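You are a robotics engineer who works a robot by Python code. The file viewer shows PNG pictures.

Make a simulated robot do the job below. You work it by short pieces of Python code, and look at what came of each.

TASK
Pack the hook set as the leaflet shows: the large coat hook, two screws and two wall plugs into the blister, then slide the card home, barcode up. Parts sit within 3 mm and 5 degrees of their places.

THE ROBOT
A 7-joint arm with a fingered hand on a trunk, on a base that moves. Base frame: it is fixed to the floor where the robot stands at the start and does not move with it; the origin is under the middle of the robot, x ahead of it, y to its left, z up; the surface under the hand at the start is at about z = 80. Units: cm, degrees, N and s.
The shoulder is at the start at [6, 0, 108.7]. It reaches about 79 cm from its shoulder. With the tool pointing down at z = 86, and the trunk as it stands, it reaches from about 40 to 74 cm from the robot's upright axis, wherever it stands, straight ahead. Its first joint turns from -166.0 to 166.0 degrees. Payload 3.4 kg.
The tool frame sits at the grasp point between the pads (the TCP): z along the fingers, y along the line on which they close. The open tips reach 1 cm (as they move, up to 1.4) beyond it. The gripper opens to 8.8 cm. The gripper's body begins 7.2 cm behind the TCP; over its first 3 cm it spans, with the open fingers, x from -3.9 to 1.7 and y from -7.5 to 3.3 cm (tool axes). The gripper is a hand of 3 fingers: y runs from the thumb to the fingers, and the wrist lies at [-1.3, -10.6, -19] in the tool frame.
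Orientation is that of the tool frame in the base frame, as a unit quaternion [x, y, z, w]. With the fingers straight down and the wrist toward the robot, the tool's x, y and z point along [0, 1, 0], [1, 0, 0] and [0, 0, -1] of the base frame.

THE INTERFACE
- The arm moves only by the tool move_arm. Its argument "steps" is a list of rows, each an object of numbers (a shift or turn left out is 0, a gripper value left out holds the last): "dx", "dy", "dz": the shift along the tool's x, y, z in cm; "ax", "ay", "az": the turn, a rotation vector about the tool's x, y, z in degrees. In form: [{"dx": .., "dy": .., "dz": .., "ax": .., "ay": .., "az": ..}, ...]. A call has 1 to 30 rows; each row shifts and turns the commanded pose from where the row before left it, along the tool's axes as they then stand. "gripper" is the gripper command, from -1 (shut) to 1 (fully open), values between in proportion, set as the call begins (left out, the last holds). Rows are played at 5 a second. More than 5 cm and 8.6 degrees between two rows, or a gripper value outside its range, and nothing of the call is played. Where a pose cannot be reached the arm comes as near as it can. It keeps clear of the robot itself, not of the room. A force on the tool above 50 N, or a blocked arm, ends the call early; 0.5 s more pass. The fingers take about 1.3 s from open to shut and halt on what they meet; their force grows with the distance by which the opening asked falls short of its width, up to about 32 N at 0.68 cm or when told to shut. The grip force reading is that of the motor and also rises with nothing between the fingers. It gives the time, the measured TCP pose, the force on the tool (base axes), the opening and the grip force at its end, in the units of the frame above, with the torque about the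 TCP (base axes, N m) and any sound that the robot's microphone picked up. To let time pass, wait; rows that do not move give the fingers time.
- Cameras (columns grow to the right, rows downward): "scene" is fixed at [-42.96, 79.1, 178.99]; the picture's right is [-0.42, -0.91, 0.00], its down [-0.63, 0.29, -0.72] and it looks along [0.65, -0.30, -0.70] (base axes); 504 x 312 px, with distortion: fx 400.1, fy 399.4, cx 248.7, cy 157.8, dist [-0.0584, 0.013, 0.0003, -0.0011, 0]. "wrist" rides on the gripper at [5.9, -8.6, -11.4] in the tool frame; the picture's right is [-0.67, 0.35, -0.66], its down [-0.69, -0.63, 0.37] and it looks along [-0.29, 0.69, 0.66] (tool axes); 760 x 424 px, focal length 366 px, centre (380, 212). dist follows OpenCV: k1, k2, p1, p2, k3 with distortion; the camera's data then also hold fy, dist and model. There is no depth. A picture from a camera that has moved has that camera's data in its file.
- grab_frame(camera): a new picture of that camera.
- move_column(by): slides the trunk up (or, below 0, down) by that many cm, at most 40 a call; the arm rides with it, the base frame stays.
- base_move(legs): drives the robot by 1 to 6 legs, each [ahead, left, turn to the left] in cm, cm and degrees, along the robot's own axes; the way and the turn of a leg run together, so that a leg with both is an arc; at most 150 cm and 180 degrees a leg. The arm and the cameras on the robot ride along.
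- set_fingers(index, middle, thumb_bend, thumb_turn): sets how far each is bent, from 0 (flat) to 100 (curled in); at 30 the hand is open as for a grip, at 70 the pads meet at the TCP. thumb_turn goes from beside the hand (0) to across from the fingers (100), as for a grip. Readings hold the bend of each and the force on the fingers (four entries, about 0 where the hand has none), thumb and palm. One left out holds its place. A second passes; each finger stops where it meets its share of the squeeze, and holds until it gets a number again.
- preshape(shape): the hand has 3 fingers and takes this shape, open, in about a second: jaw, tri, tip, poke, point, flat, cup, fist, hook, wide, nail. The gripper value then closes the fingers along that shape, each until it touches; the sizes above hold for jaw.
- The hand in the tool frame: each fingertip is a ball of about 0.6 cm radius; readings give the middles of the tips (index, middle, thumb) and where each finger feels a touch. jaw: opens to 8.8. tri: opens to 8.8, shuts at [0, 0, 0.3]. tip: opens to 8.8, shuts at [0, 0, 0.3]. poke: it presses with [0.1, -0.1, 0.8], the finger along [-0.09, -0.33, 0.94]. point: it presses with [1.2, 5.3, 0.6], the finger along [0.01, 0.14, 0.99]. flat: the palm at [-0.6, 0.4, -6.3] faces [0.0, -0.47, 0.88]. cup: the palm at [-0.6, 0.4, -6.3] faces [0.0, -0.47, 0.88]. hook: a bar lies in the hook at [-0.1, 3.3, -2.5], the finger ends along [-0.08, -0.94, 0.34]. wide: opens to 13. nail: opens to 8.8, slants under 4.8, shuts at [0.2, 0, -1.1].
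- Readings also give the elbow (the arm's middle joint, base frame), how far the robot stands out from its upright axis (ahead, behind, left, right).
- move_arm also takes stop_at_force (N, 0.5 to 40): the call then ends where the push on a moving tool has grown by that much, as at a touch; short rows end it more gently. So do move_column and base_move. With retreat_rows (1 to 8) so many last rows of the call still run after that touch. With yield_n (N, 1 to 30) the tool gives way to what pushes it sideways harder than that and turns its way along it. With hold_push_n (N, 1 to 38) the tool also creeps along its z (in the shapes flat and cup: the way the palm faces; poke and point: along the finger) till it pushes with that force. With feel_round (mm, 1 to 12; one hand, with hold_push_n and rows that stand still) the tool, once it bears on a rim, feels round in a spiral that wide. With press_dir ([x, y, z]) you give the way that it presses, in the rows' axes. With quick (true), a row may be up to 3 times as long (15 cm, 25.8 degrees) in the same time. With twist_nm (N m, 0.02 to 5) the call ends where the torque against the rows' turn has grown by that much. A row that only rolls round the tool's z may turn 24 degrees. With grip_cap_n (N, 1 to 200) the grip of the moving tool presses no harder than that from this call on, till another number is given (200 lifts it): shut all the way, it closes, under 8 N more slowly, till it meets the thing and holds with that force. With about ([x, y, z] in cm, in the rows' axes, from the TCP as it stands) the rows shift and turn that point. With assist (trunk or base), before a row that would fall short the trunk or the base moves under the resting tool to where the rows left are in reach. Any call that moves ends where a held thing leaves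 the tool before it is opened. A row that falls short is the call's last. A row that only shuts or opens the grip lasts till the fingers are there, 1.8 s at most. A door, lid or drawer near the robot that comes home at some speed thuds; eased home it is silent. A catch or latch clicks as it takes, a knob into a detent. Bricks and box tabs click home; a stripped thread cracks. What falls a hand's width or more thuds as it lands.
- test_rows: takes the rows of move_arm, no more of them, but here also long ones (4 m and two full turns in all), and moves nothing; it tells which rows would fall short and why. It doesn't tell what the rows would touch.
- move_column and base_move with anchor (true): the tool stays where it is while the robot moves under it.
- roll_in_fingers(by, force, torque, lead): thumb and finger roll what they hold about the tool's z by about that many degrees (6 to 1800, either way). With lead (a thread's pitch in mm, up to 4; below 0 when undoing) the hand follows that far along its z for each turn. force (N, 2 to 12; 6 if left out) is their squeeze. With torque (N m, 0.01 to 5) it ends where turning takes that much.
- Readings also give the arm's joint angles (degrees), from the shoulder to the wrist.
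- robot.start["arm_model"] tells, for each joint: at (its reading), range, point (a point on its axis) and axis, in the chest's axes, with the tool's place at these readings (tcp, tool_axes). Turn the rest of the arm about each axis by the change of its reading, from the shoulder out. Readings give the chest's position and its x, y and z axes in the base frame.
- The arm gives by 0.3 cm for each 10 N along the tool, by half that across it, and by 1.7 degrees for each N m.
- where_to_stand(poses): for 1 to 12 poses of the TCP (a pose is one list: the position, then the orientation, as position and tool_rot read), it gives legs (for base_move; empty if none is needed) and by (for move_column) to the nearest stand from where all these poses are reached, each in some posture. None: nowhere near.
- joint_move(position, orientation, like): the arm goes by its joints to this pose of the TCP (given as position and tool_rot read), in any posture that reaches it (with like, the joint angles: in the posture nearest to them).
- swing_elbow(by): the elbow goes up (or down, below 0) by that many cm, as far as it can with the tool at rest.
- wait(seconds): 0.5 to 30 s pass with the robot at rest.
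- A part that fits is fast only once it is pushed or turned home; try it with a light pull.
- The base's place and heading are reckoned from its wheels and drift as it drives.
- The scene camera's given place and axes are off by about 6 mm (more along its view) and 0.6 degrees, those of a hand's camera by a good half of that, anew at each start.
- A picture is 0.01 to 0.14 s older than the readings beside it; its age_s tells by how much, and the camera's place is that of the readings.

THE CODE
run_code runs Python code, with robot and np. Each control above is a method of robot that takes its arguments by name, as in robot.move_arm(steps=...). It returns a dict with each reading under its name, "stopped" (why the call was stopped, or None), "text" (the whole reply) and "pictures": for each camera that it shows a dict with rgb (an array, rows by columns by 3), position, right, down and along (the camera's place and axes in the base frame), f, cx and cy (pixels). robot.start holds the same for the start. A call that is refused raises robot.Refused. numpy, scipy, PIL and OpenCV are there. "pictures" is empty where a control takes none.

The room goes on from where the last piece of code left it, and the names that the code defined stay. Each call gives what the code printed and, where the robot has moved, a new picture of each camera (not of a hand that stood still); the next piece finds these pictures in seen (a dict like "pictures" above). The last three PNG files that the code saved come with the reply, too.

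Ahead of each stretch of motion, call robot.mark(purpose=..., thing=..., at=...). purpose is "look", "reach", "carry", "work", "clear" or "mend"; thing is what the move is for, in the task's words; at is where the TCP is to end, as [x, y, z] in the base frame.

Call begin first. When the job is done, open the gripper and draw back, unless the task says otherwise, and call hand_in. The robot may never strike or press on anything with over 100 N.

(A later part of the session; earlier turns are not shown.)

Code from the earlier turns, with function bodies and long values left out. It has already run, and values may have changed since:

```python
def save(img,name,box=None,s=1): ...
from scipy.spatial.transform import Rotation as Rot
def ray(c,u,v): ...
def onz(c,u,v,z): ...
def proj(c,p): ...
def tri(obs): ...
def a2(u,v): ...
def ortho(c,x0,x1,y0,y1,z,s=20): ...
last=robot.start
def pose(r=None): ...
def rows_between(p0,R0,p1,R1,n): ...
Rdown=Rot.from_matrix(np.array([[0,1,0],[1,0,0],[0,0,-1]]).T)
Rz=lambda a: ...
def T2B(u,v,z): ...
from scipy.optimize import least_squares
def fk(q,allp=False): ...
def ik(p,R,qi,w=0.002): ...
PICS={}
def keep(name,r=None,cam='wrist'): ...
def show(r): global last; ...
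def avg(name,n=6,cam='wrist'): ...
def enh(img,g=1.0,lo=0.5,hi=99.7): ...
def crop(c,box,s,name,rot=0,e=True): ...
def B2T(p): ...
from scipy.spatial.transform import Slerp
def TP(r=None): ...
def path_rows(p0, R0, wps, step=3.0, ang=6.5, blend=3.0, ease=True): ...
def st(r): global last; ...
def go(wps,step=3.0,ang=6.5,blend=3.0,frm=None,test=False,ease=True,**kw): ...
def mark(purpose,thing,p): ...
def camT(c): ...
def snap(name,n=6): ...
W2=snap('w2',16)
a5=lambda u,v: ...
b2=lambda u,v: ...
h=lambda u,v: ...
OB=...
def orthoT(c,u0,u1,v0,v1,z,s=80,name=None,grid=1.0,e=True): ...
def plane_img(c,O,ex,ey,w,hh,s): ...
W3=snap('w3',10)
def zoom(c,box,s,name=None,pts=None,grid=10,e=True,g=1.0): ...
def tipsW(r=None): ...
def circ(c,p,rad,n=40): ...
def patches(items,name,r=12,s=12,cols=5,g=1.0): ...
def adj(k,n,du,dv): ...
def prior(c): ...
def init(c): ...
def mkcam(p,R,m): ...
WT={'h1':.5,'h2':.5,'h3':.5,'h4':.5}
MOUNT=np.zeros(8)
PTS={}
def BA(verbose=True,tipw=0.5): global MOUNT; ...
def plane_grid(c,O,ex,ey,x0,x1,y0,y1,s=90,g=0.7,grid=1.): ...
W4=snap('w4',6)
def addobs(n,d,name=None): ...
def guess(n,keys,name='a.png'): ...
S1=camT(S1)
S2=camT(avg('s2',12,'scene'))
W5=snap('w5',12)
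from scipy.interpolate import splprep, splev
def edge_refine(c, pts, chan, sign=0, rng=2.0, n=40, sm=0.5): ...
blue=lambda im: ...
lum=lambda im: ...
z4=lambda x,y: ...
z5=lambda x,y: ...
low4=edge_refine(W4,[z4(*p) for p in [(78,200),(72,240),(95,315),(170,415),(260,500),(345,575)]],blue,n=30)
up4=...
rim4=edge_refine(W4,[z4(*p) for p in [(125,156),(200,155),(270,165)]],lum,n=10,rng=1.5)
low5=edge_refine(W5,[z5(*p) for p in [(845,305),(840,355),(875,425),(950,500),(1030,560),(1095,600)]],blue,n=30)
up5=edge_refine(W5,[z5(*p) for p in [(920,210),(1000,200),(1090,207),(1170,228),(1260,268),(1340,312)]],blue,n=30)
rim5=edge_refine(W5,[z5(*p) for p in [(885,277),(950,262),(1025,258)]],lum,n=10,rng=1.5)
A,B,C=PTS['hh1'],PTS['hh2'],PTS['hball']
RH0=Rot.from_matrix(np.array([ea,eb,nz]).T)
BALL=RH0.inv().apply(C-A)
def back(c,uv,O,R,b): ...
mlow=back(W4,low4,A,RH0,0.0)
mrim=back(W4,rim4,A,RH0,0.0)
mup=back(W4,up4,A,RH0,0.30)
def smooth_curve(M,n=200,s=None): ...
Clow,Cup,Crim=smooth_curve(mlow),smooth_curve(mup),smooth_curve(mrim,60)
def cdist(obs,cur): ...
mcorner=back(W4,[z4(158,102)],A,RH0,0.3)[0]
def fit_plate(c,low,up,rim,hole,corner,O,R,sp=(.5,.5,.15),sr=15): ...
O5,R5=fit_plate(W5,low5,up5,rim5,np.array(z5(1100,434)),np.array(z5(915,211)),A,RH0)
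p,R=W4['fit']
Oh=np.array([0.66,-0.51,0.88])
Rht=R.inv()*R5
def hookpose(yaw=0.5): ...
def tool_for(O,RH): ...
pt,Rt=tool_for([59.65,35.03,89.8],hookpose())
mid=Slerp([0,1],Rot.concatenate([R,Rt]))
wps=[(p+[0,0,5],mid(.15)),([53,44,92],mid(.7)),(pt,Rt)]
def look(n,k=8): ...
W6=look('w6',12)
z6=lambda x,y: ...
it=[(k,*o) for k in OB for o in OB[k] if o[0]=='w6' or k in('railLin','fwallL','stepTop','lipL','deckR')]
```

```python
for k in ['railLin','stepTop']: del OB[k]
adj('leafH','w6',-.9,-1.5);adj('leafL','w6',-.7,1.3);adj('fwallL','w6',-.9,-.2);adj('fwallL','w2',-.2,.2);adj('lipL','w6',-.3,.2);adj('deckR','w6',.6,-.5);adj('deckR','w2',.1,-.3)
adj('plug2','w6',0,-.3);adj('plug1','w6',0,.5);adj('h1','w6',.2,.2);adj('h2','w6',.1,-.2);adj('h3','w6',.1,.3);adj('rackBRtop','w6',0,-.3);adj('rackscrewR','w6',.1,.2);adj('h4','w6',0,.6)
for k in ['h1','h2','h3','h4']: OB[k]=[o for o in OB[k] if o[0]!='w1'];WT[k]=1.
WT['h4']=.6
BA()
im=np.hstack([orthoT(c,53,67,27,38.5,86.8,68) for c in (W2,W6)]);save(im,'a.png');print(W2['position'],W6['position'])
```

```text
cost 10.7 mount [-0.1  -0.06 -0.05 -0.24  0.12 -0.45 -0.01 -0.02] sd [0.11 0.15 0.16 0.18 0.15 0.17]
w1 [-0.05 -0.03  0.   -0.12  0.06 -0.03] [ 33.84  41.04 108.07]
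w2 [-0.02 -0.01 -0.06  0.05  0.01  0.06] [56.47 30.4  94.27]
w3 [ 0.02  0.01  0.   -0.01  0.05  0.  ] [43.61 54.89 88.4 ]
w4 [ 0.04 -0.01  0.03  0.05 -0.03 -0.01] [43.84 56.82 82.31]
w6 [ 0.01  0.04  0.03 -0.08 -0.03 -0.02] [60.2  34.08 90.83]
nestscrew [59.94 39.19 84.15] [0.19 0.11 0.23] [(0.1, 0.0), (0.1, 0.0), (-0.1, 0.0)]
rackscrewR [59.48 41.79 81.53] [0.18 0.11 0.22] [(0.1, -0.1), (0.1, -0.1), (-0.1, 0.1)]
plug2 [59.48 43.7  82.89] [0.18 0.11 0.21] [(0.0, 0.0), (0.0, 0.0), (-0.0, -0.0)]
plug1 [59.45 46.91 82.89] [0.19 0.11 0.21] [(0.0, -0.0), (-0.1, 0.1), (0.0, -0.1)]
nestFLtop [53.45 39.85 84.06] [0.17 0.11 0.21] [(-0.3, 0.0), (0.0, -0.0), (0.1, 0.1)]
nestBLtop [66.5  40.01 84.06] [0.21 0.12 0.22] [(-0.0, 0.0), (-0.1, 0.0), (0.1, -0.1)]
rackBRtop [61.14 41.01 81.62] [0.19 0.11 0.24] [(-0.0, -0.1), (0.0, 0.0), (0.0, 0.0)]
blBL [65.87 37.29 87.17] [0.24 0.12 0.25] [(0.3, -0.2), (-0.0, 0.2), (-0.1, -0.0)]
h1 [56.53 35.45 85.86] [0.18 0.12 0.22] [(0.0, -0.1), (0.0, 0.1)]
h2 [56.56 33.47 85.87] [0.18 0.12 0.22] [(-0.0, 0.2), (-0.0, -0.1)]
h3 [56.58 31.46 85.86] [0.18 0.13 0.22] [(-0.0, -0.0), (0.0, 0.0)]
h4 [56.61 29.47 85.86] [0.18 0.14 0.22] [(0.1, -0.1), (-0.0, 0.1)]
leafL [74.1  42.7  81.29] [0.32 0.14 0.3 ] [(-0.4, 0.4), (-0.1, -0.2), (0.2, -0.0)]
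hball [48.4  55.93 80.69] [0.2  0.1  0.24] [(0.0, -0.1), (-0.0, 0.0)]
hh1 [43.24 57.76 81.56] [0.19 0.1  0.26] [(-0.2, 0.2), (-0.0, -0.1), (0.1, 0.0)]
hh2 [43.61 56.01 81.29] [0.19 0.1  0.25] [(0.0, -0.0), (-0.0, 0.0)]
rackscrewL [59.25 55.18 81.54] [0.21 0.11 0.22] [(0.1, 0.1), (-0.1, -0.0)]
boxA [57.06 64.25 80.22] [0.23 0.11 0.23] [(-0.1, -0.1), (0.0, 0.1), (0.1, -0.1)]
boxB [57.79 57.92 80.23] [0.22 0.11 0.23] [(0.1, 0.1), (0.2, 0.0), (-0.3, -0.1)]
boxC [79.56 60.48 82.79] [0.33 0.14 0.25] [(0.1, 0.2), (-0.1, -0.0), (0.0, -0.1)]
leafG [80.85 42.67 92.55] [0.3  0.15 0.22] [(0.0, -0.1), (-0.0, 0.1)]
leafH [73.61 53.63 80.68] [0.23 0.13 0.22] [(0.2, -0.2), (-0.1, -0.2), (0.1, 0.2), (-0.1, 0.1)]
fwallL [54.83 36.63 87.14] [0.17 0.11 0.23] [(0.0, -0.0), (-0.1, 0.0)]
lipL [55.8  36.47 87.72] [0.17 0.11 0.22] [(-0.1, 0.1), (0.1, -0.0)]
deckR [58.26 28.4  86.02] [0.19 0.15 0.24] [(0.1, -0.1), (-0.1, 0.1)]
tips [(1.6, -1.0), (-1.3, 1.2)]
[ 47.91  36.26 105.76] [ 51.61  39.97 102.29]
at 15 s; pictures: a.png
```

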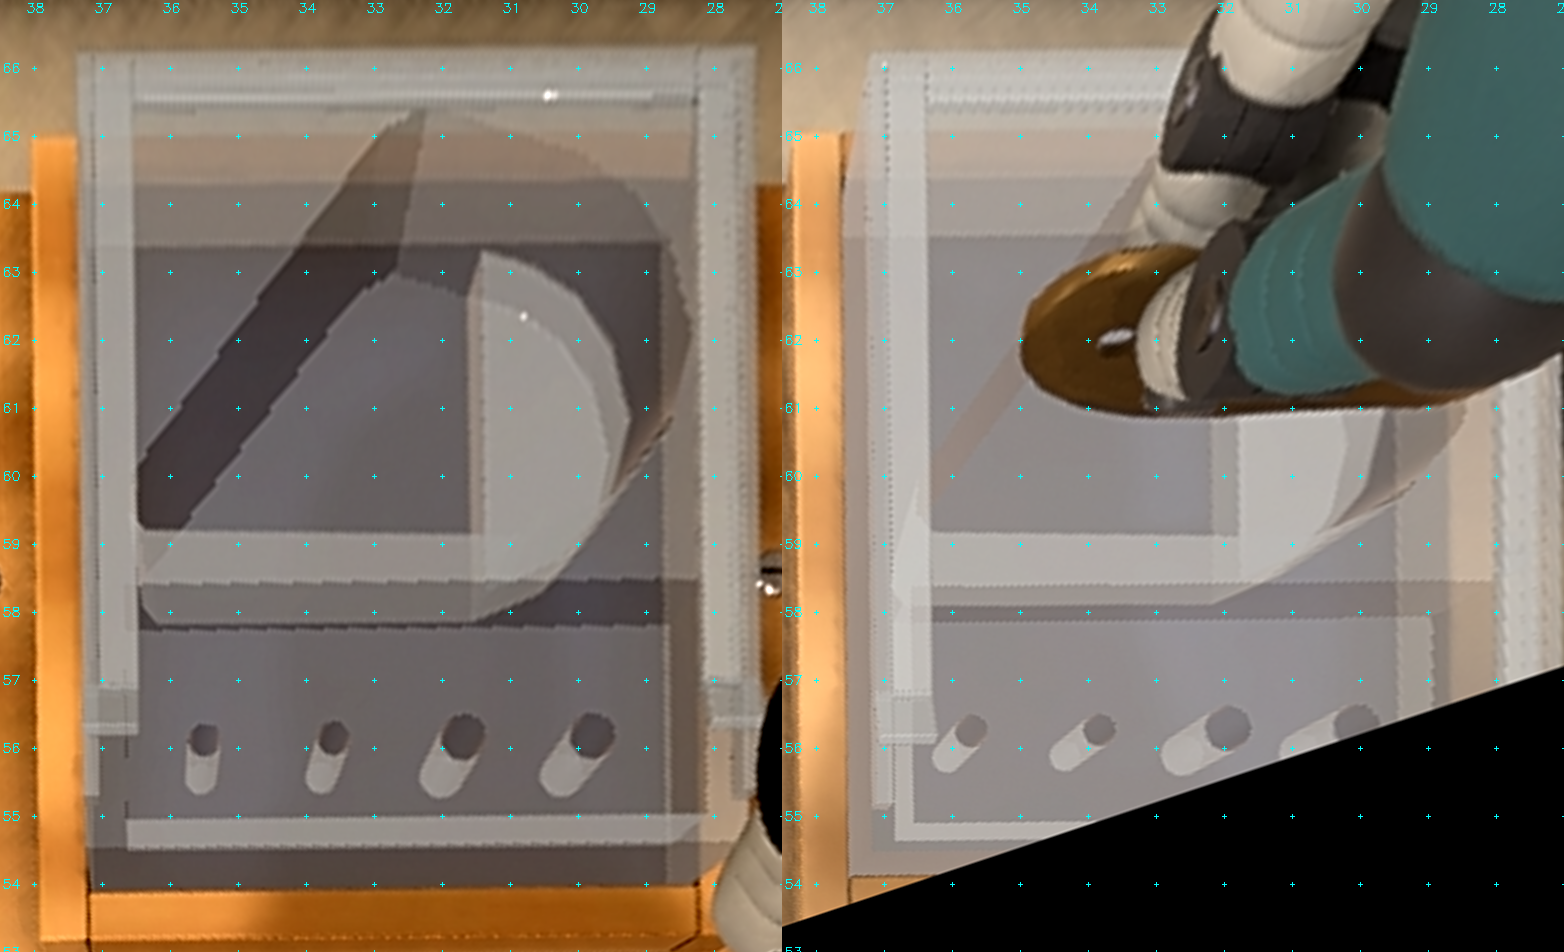

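```python
A,B,C=PTS['hh1'],PTS['hh2'],PTS['hball']
ea=(B-A)/np.linalg.norm(B-A);nz=np.cross(ea,C-A);nz/=np.linalg.norm(nz);eb=np.cross(nz,ea);RH0=Rot.from_matrix(np.array([ea,eb,nz]).T)
z3=lambda x,y:(215+(x+.5)/7-.5,200+(y+.5)/7-.5)
low3=edge_refine(W3,[z3(*p) for p in [(78,440),(110,510),(200,592),(300,657),(400,715),(480,772),(560,820),(620,838),(690,835),(740,822)]],blue,n=50,rng=1.5)
def back_surf(c,uv,O,R):
    out=[]
    for u,v in uv:
        b=0
        for i in range(20):
            q=back(c,[(u,v)],O,R,b)[0];bn=0.1*min(1,max(0,q[0]-1)/2)+(2.6-np.sqrt(max(2.6**2-(q[0]-3.5)**2,0)) if q[0]>3.5 else 0);b=.6*b+.4*bn
        out.append(q)
    return np.array(out)
m3=back_surf(W3,low3,A,RH0);print(m3[::3].T)
mlow=back(W4,low4,A,RH0,0.0);mrim=back(W4,rim4,A,RH0,0.0);mup=back(W4,up4,A,RH0,0.30);mcorner=back(W4,[z4(158,102)],A,RH0,0.3)[0]
Clow,Cup,Crim=smooth_curve(np.vstack([mlow,m3[m3[:,0]>1.1]]),300,s=70*.025**2),smooth_curve(mup),smooth_curve(mrim,60)
neck6=edge_refine(W6,[z6(*p) for p in [(935,765),(985,793),(1040,820),(1085,848),(1125,862)]],blue,n=25,rng=1.5)
low6=edge_refine(W6,low5[::4]+[0.2,0],blue,n=30);up6=edge_refine(W6,up5[::4],blue,n=30)
zoom(W6,(300,240,420,345),11,'a.png',pts=np.vstack([neck6,low6,up6,rim5]),g=.6,grid=0)
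p6,R6=W6['fit']
O6,RH6=fit_plate(W6,np.vstack([low6,neck6]),up6,rim5+np.mean(up6-up5,0),np.array(z5(1100,434))+np.mean(up6-up5,0),np.array(z5(915,211))+np.mean(up6-up5,0),p6+R6.apply(Oh),R6*Rht,sp=(.1,.08,.1),sr=8)
print(O6,np.degrees((RH6*hookpose(0).inv()).as_rotvec()),R6.inv().apply(O6-p6),np.mean(up6-up5,0))
S3=camT(avg('s3',12,'scene'));PICS['s3']=S3
zoom(S3,(195,115,255,180),16,'b.png',g=.7);
```

```text
[[-0.87 -0.43 -0.02  0.38  0.8   1.19  1.6   2.01  2.39  2.79  3.22  3.64  4.14  4.86  7.33  7.67  7.68]
 [ 0.    0.    0.    0.    0.    0.01  0.03  0.05  0.07  0.09  0.1   0.1   0.18  0.48  2.54  2.69  2.69]
 [-0.49 -0.83 -0.97 -1.01 -1.06 -1.01 -1.   -0.97 -0.86 -0.78 -0.75 -0.69 -0.74 -1.12 -4.16 -3.82 -3.09]]
fit [-0.16 -0.31  0.38 -3.79  2.62 -4.59] sd [0.06 0.12 0.19 0.95 1.28 0.72] cost 112.72865716182204
[59.54 35.05 90.38] [ 2.46  3.39 -4.06] [ 0.81 -0.82  0.49] [-0.48 -1.08]
at 15 s; pictures: a.png, b.png
```

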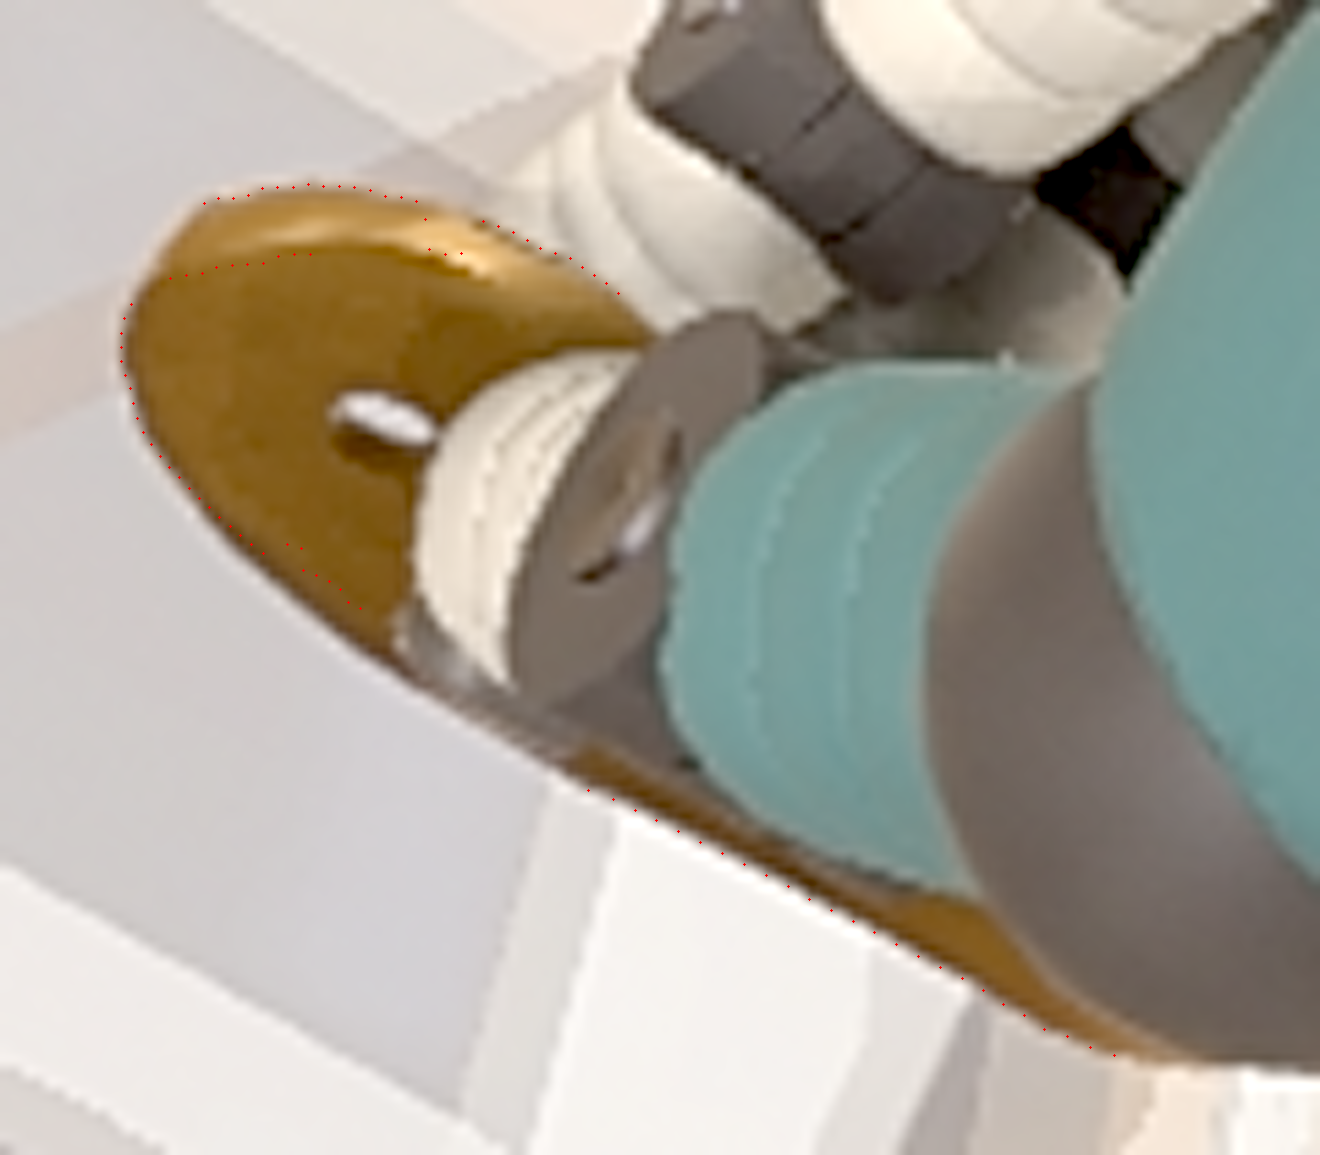

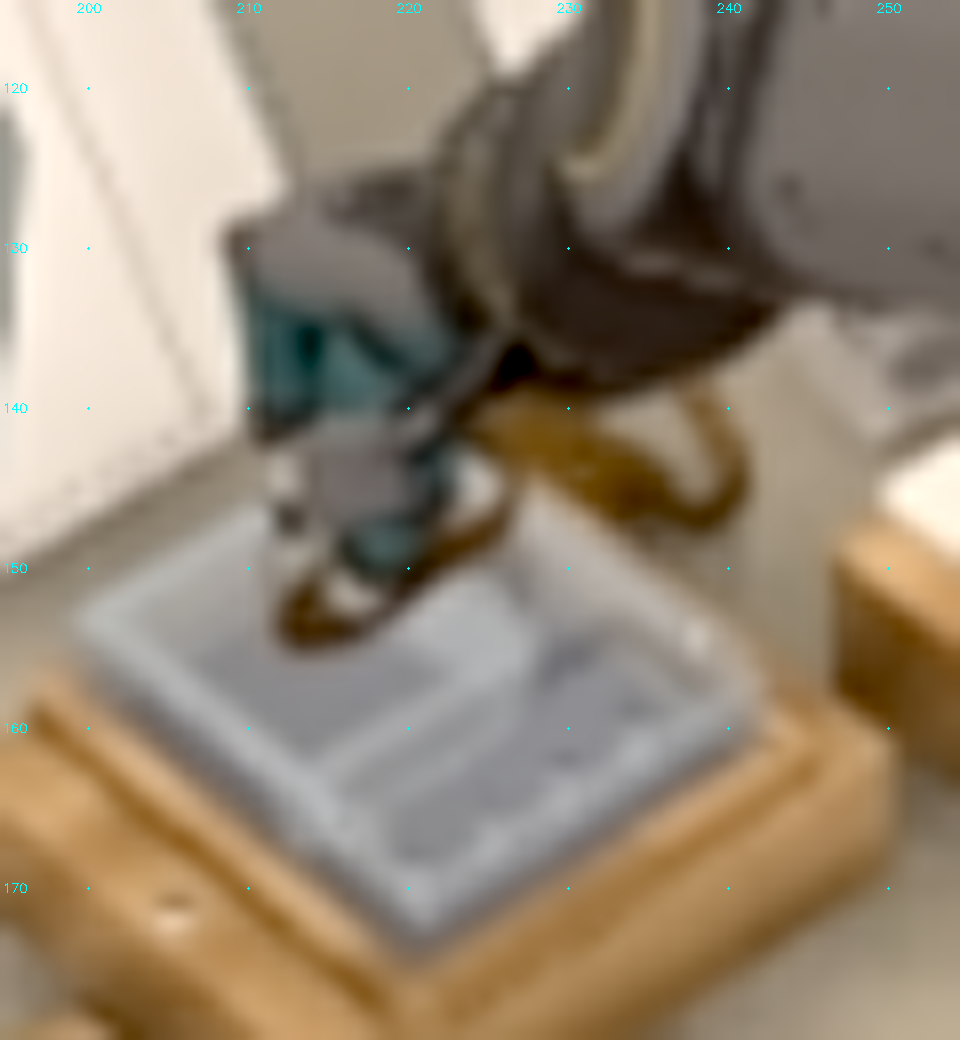

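```python
y6=lambda x,y:(300+(x+.5)/11-.5,240+(y+.5)/11-.5)
low6=edge_refine(W6,[y6(*p) for p in [(132,300),(122,350),(140,430),(195,510),(270,580),(375,660)]],blue,n=30,rng=1.5)
up6=edge_refine(W6,[y6(*p) for p in [(215,200),(300,186),(390,192),(480,218),(560,258),(620,298)]],blue,n=30,rng=1.2)
rim6=edge_refine(W6,[y6(*p) for p in [(180,272),(250,252),(320,243)]],lum,n=10,rng=1.2)
m3=back_surf(W3,low3[:40],A,RH0);m3=m3[m3[:,0]<4.9]
Clow=smooth_curve(np.vstack([mlow,m3[m3[:,0]>1.1]]),300,s=60*.025**2)
O6,RH6=fit_plate(W6,np.vstack([low6,neck6]),up6,rim6,np.array(y6(385,428)),np.array(y6(203,205)),p6+R6.apply(Oh),R6*Rht,sp=(.1,.08,.1),sr=8)
print(O6,np.degrees((RH6*hookpose(0).inv()).as_rotvec()),R6.inv().apply(O6-p6))
T=lambda M:proj(W6,O6+RH6.apply(M))
zoom(W6,(300,240,420,345),11,'a.png',pts=np.vstack([T(Clow[::3]),T(Cup[::4]),T(Crim[::4])]),g=.6,grid=0)
# scene camera refit
sp={'nestscrew':a2(578,709),'plug1':a2(492,790),'plug2':a2(532,764),'hball':(185.8,226.7),'leafH':a2(290,738),'boxB':a2(290,975),'boxA':None,'leafG':None}
g=[(k,'s1',*proj(S1,PTS[k])[0]) for k in ['nestscrew','plug1','plug2','hball','leafH','leafG','nestFLtop','nestBLtop','rackscrewL','rackscrewR','blBL','boxA','boxB','boxC','rackBRtop']]
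patches(g,'b.png',r=10,s=14)
```

```text
fit [-0.04 -0.13  0.1  -8.42  1.89 -4.3 ] sd [0.04 0.07 0.11 0.64 1.15 0.69] cost 29.151039289796195
[59.73 34.93 90.1 ] [ 1.7   8.02 -3.78] [ 0.69 -0.64  0.78]
at 15 s; pictures: a.png, b.png
```

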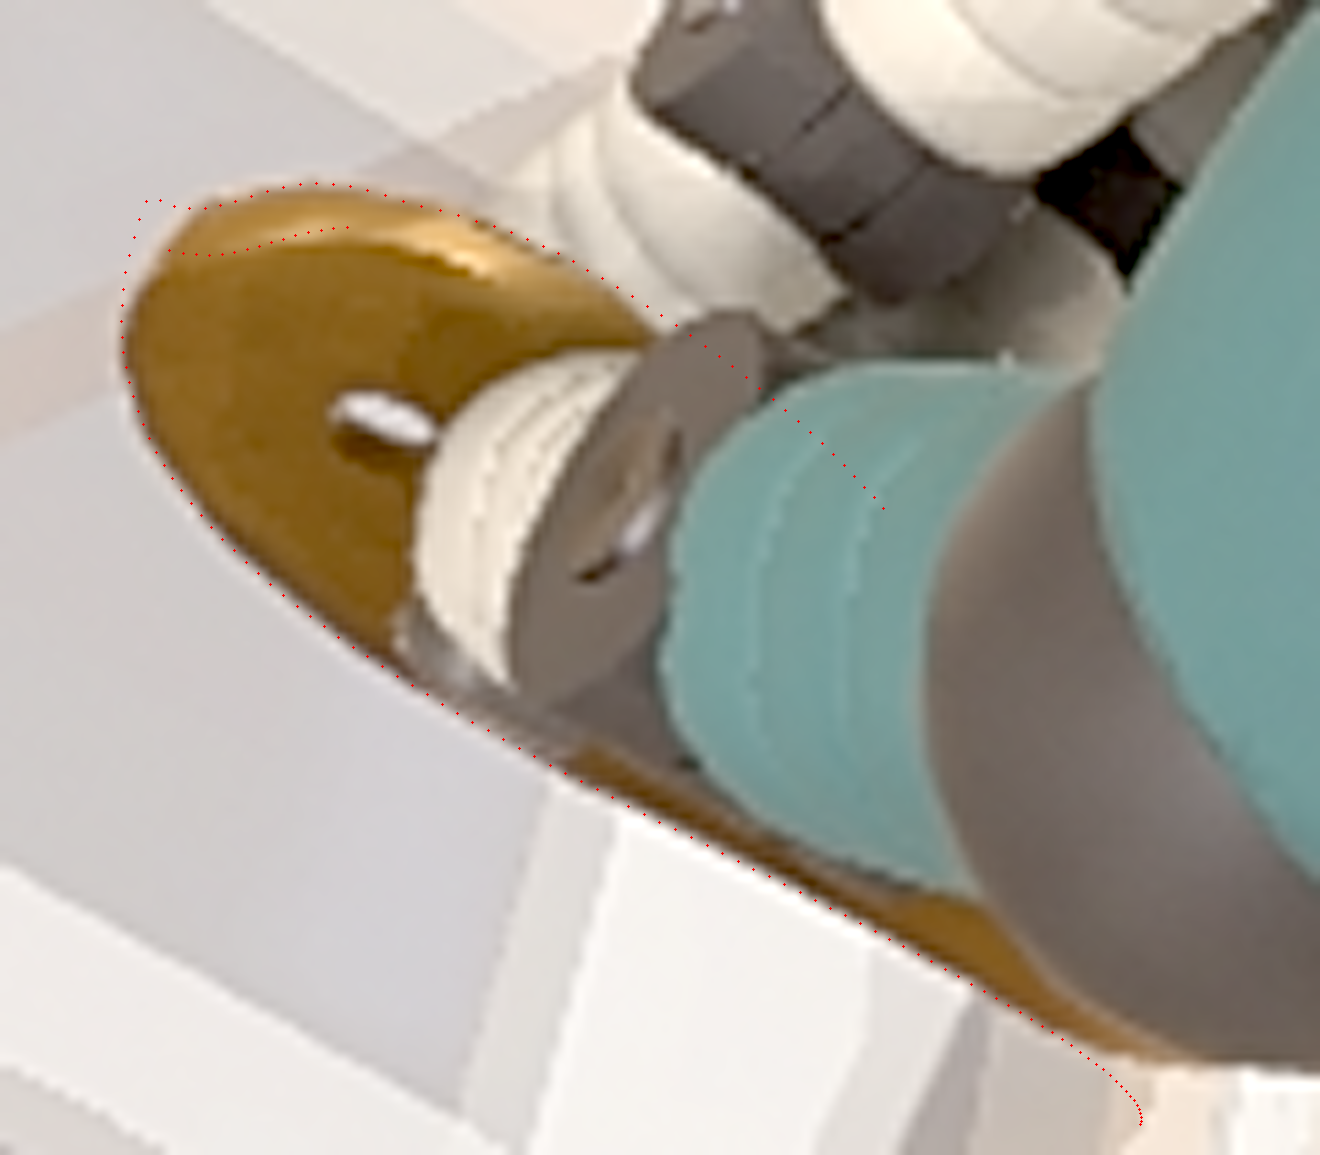

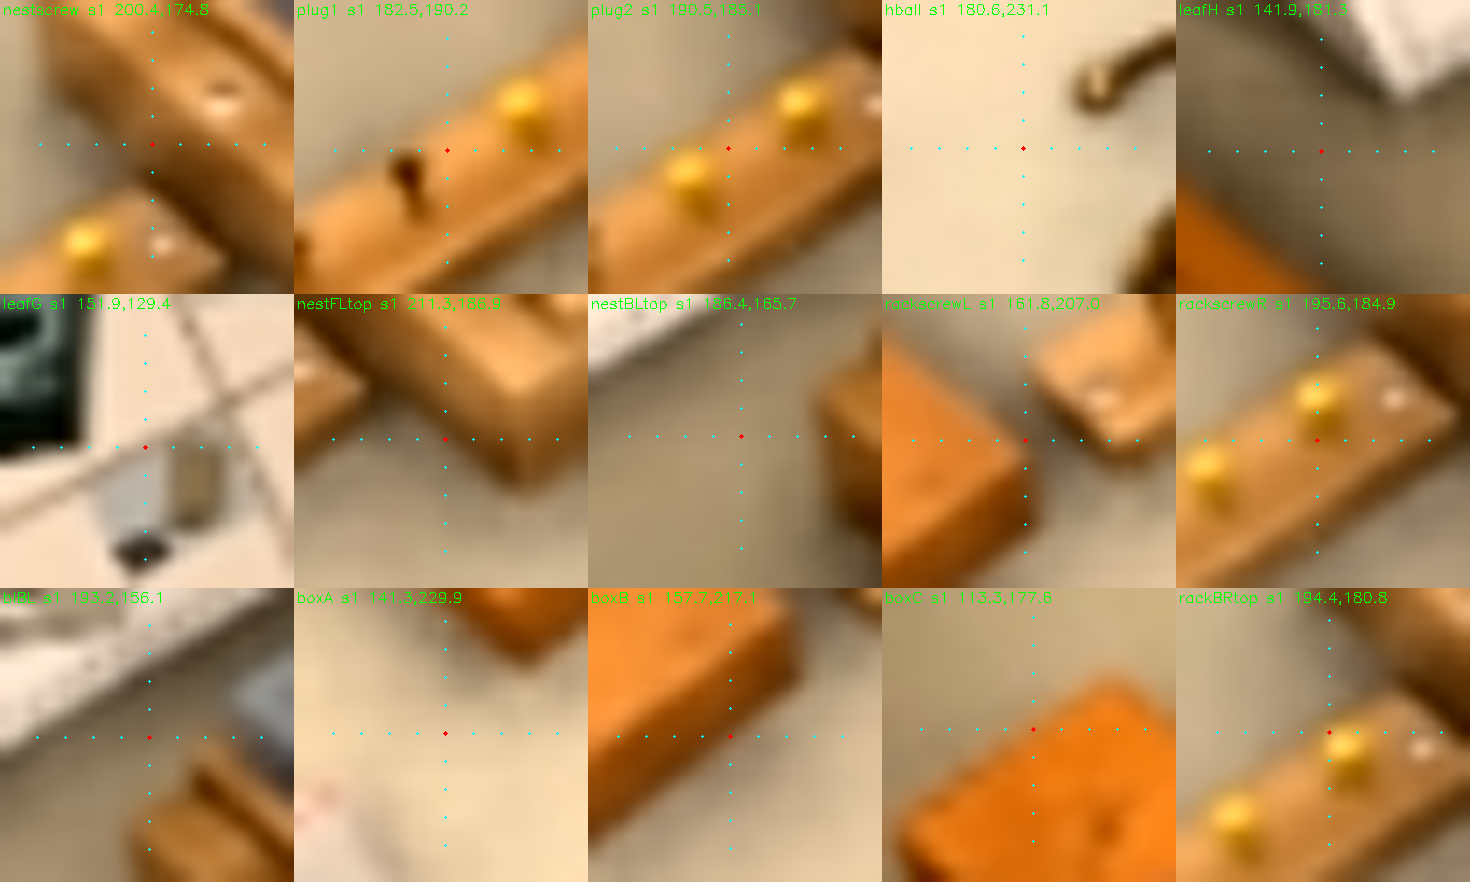

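```python
off={'nestscrew':(5.0,-3.2),'plug1':(5.2,-3.5),'plug2':(5.0,-3.4),'hball':(5.3,-4.3),'leafH':(6.0,-3.8),'leafG':(6.1,-2.9),'nestFLtop':(5.2,-3.3),'nestBLtop':(5.3,-3.0),'rackscrewL':(5.4,-3.4),'rackscrewR':(5.3,-3.2),'blBL':(5.8,-3.1),'boxA':(5.7,-4.5),'boxB':(5.2,-4.0),'boxC':(5.6,-3.9),'rackBRtop':(5.0,-3.4)}
SO={k:np.array([u,v])+off[k] for k,n,u,v in g}
Sb={k:np.array(S1[k]).copy() for k in ['position','right','down','along']}
def scam(x):
    c=dict(S1);Rr=Rot.from_rotvec(np.radians(x[3:]));c['position']=Sb['position']+x[:3]
    for k in ['right','down','along']: c[k]=Rr.apply(Sb[k])
    return c
s=least_squares(lambda x:np.r_[np.concatenate([(proj(scam(x),PTS[k])[0]-SO[k])/.3 for k in SO]),x[:3]/1.5,x[3:]/1.],np.zeros(6));print(s.x,s.cost)
SC={k:scam(s.x)[k] for k in ['position','right','down','along']}
for c in (S1,S2,S3): c.update(SC)
cl=np.array([(-1,0.15),(0,.15),(1,.15),(2,.2),(3.3,.25),(4,.3),(4.7,.5),(5.4,1.05),(5.85,1.7),(6,2.4),(5.85,3.1),(5.3,4.0),(4.5,4.5),(3.6,4.65),(2.97,4.68)])
tck,_=splprep(cl.T,s=0.005);CL=np.array(splev(np.linspace(0,1,50),tck)).T;CL=np.c_[CL,np.zeros(50)]
HM=np.vstack([CL,Clow[20:270:10],Cup[20:180:12]])
im=np.hstack([zoom(S1,(178,212,212,248),22,pts=proj(S1,A+RH0.apply(HM)),g=.7,grid=0),zoom(S3,(202,126,236,162),22,pts=proj(S3,O6+RH6.apply(HM)),g=.7,grid=0)]);save(im,'a.png')
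```

```text
[-0.47  1.4   0.07 -0.04  0.05  0.61] 7.21103842772801
at 15 s; pictures: a.png
```

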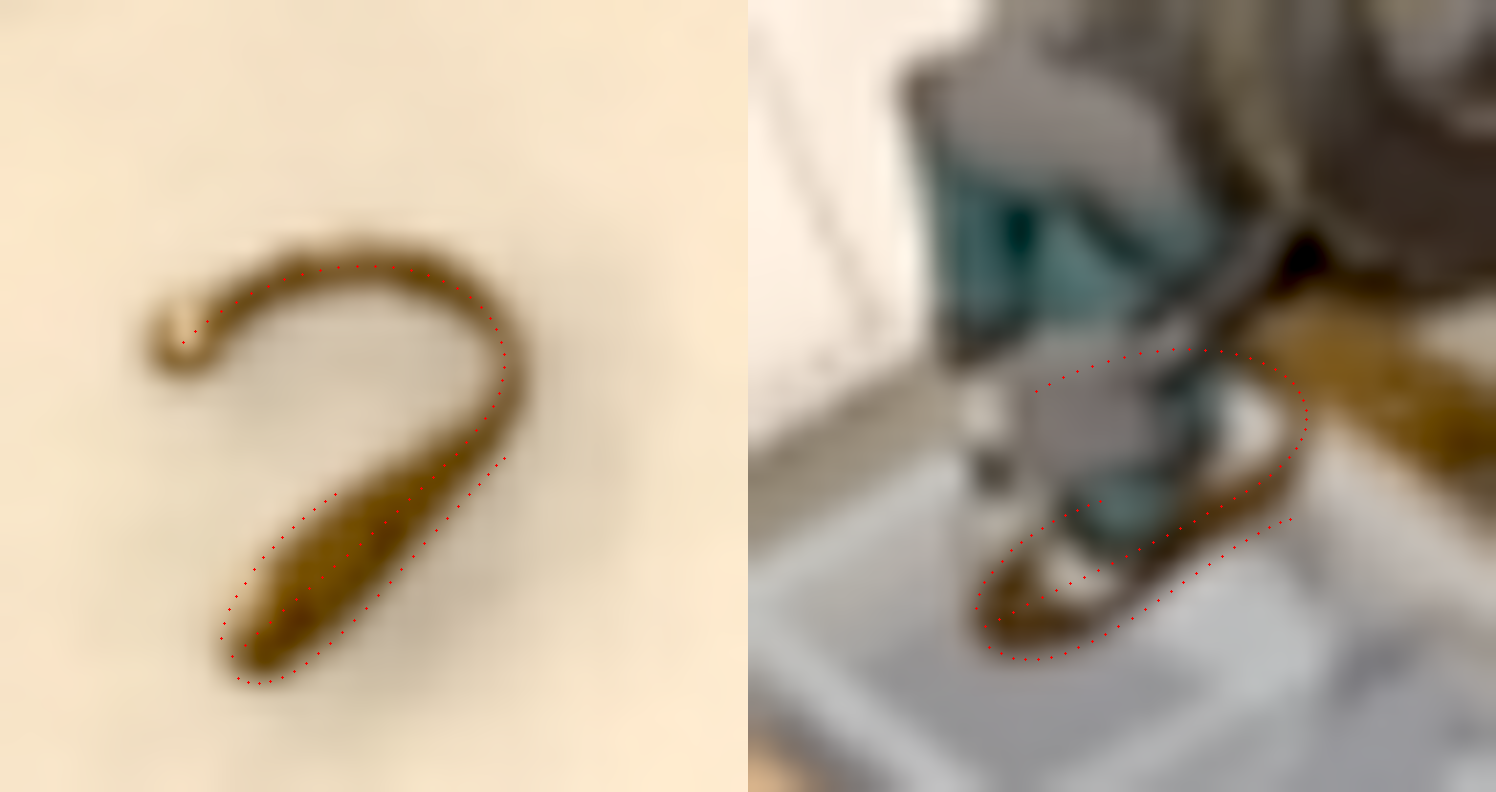

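```python
Oh=R6.inv().apply(O6-p6);Rht=R6.inv()*RH6
RHt=Rot.from_euler('y',3,degrees=True)*hookpose(0.5)
pt,Rt=tool_for([59.50,35.07,87.9],RHt);print(pt,np.degrees((Rt*Rdown.inv()).as_rotvec()))
mark('carry','large coat hook',pt-[0,0,.8])
go([(pt+[0,0,1.1],Rt),(pt,Rt)],step=0.6,ang=2.5,blend=.4,frm=(p6,R6),stop_at_force=3)
W7=look('w7',10)
p7,R7=W7['fit'];O7=p7+R7.apply(Oh);RH7=R7*Rht;print(O7,np.degrees((RH7*hookpose(0).inv()).as_rotvec()))
T=lambda M:proj(W7,O7+RH7.apply(M))
zoom(W7,(250,190,450,400),6,'a.png',pts=np.vstack([T(Clow[20:270:5]),T(Cup[20:180:6])]),g=.7,grid=0)
g7=guess('w7',['nestscrew','rackscrewR','plug2','nestBLtop','rackBRtop','blBL','h1','h2','leafL','lipL','leafH'],'b.png')
```

```text
[59.97 34.28 88.7 ] [ 4.7  -8.78 -3.6 ]
T [59.72 34.35 88.64] rot [ 4.8  -8.15 -3.6 ] F [-0.78 -1.12  0.6 ] tq [ 0.02  0.   -0.01] gap 0.01 grip 14.0 ff [9.3, 3.5, 0.0, 0.0, 13.1, 0.0] stopped None t 18.1
  q [-0.5, 47.4, -4.6, 84.1, 61.1, 6.6, -54.8] tips [[0.86, 0.06, 0.29], [-0.85, 0.52, 0.25], [0.03, -0.77, 0.18]] chest [-16.87, 31.43, 108.71]
   ['touch: [[0.88, -0.23, 0.31], [-1.04, 0.14, 0.15], [0.2, -0.48, 0.23]]', "joints allow a turn about the tool's z of: [90.0, -70.0]"]
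w7 [59.75 34.31 88.62] [ 4.83 -8.18 -3.64]
[59.28 35.11 87.82] [0.16 3.59 0.5 ]
at 18 s; pictures: scene, wrist, a.png, b.png
```

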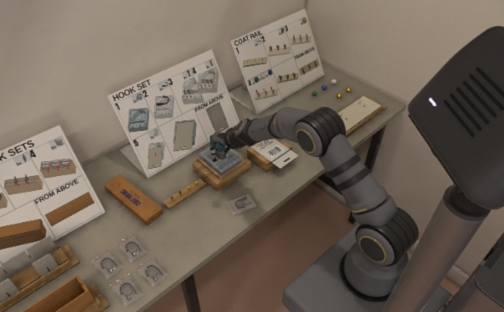

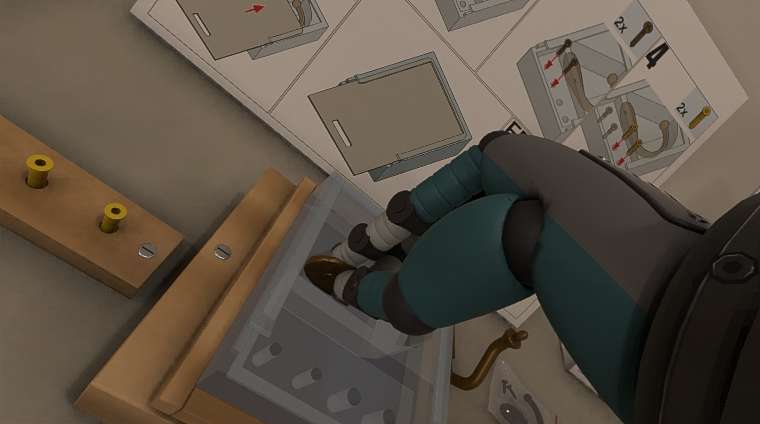

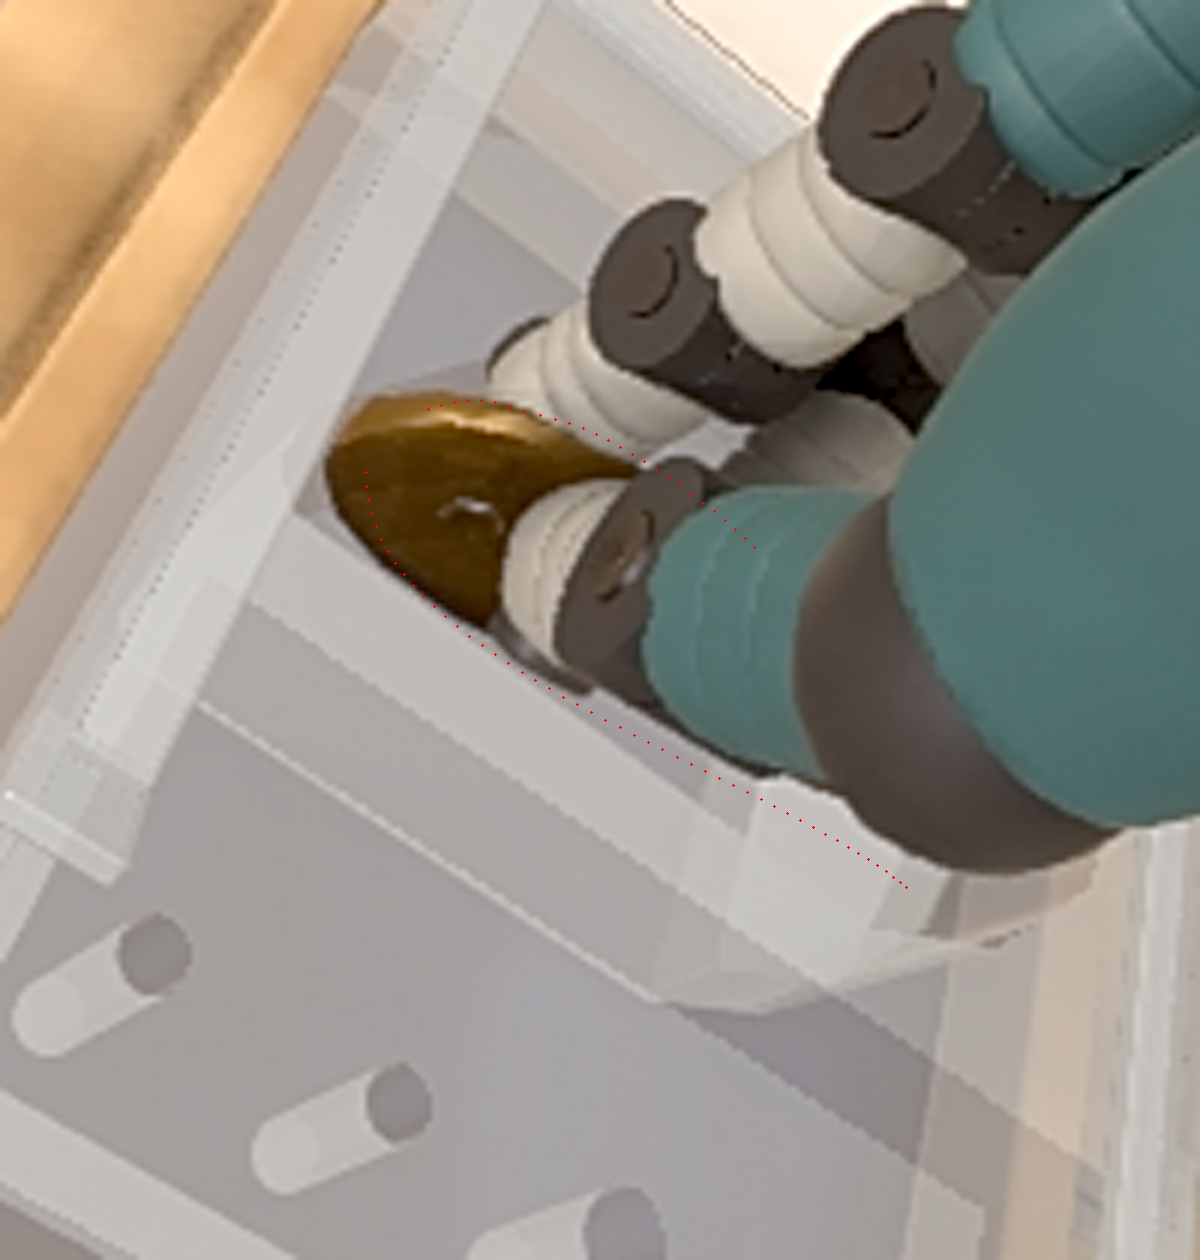

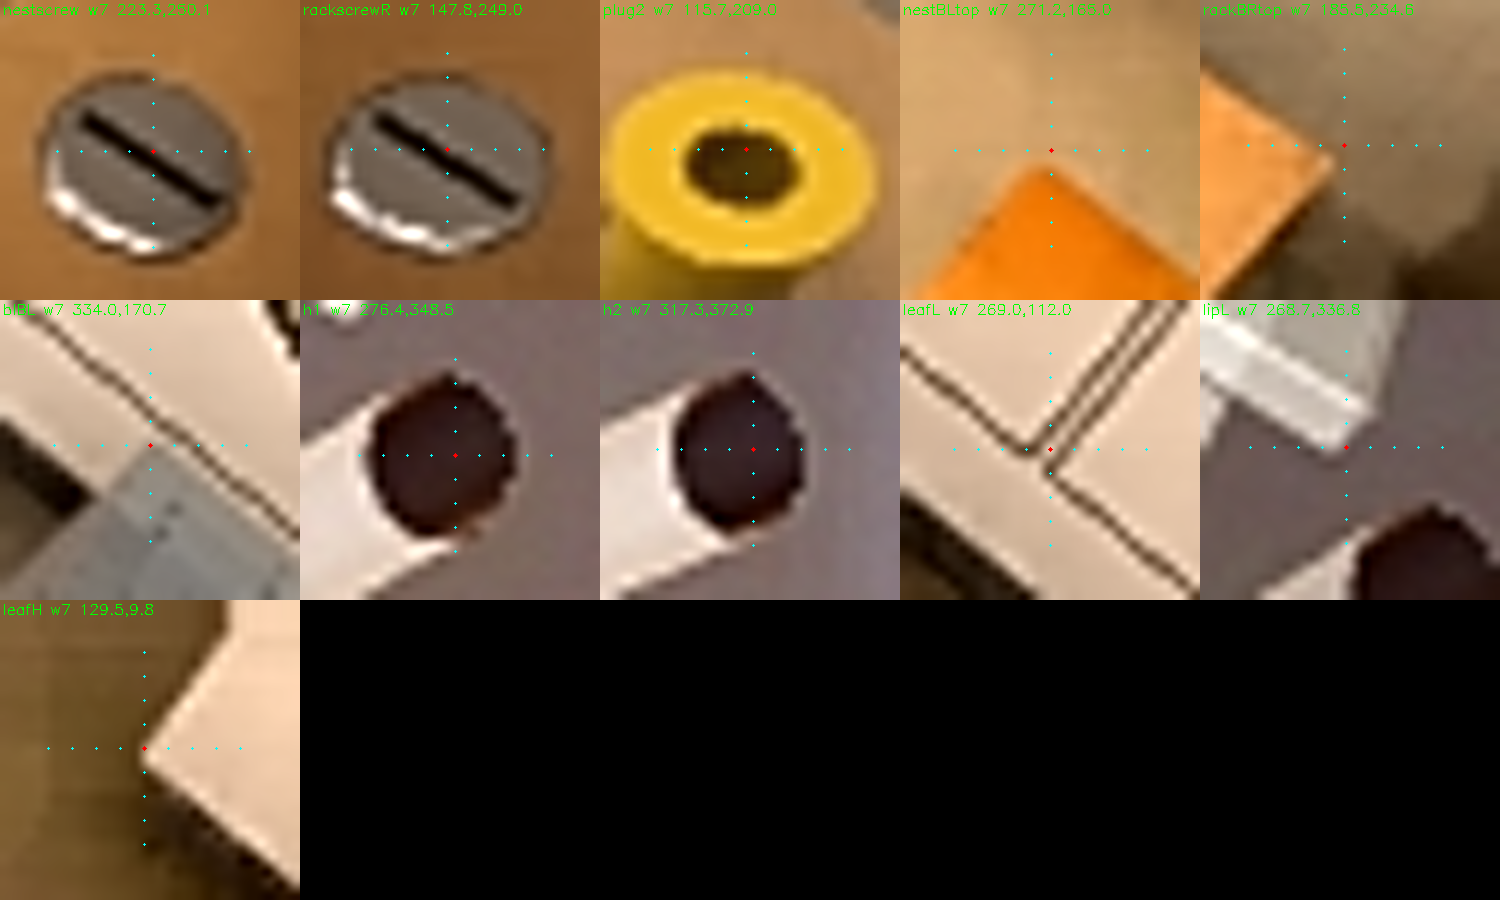

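```python
def addoff(n,g,off): addobs(n,{k:(g[k][0]+off[k][0],g[k][1]+off[k][1]) for k in off})
addoff('w7',g7,{'nestscrew':(-.8,1.3),'rackscrewR':(-.7,1.2),'plug2':(-.4,1.5),'nestBLtop':(-.8,1.1),'rackBRtop':(-.9,1.2),'h1':(-1.2,.3),'h2':(-1.3,.4),'leafL':(-1,1.1),'lipL':(-.8,.5),'leafH':(-.3,.8),'blBL':(-.3,0)})
BA(['h1','h2','lipL','blBL'])
zoom(W7,(295,235,415,340),11,'a.png',g=.55)
S4=camT(avg('s4',12,'scene'));S4.update(SC);PICS['s4']=S4
p7,R7=W7['fit'];O7=p7+R7.apply(Oh);RH7=R7*Rht
im=np.hstack([zoom(S4,(200,130,240,175),18,g=.7,grid=0),zoom(S4,(200,130,240,175),18,pts=proj(S4,O7+RH7.apply(HM)),g=.7,grid=0)]);save(im,'b.png')
```

```text
cost 15.2 mount [-0.11 -0.02 -0.03 -0.27  0.12 -0.44  0.   -0.03] sd [0.1  0.15 0.16 0.17 0.15 0.16]
w1 [-0.05 -0.03  0.   -0.1   0.06 -0.02] [ 33.84  41.04 108.07]
w2 [-0.01  0.   -0.09 -0.02  0.03  0.06] [56.47 30.41 94.24]
w3 [ 0.02  0.01 -0.01  0.    0.04  0.  ] [43.61 54.9  88.39]
w4 [ 0.03 -0.01  0.03  0.05 -0.03 -0.02] [43.84 56.82 82.31]
w6 [ 0.01  0.03 -0.   -0.06 -0.03 -0.  ] [60.2  34.07 90.8 ]
w7 [-0.   -0.01  0.06  0.03 -0.01 -0.02] [59.75 34.3  88.68]
blBL [65.75 37.29 87.28] [0.21 0.11 0.21] [(0.5, -0.3), (-0.1, -0.2), (0.1, -0.1), (-0.1, 0.4)]
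h1 [56.55 35.45 85.84] [0.17 0.11 0.2 ] [(0.0, -0.2), (-0.1, -0.1), (0.1, 0.2)]
h2 [56.58 33.47 85.84] [0.17 0.11 0.2 ] [(-0.1, 0.2), (-0.1, -0.2), (0.1, 0.0)]
lipL [55.81 36.47 87.74] [0.17 0.11 0.2 ] [(-0.0, 0.1), (0.2, -0.2), (-0.1, 0.1)]
tips [(1.6, -0.9), (-1.3, 1.3)]
at 18 s; pictures: a.png, b.png
```

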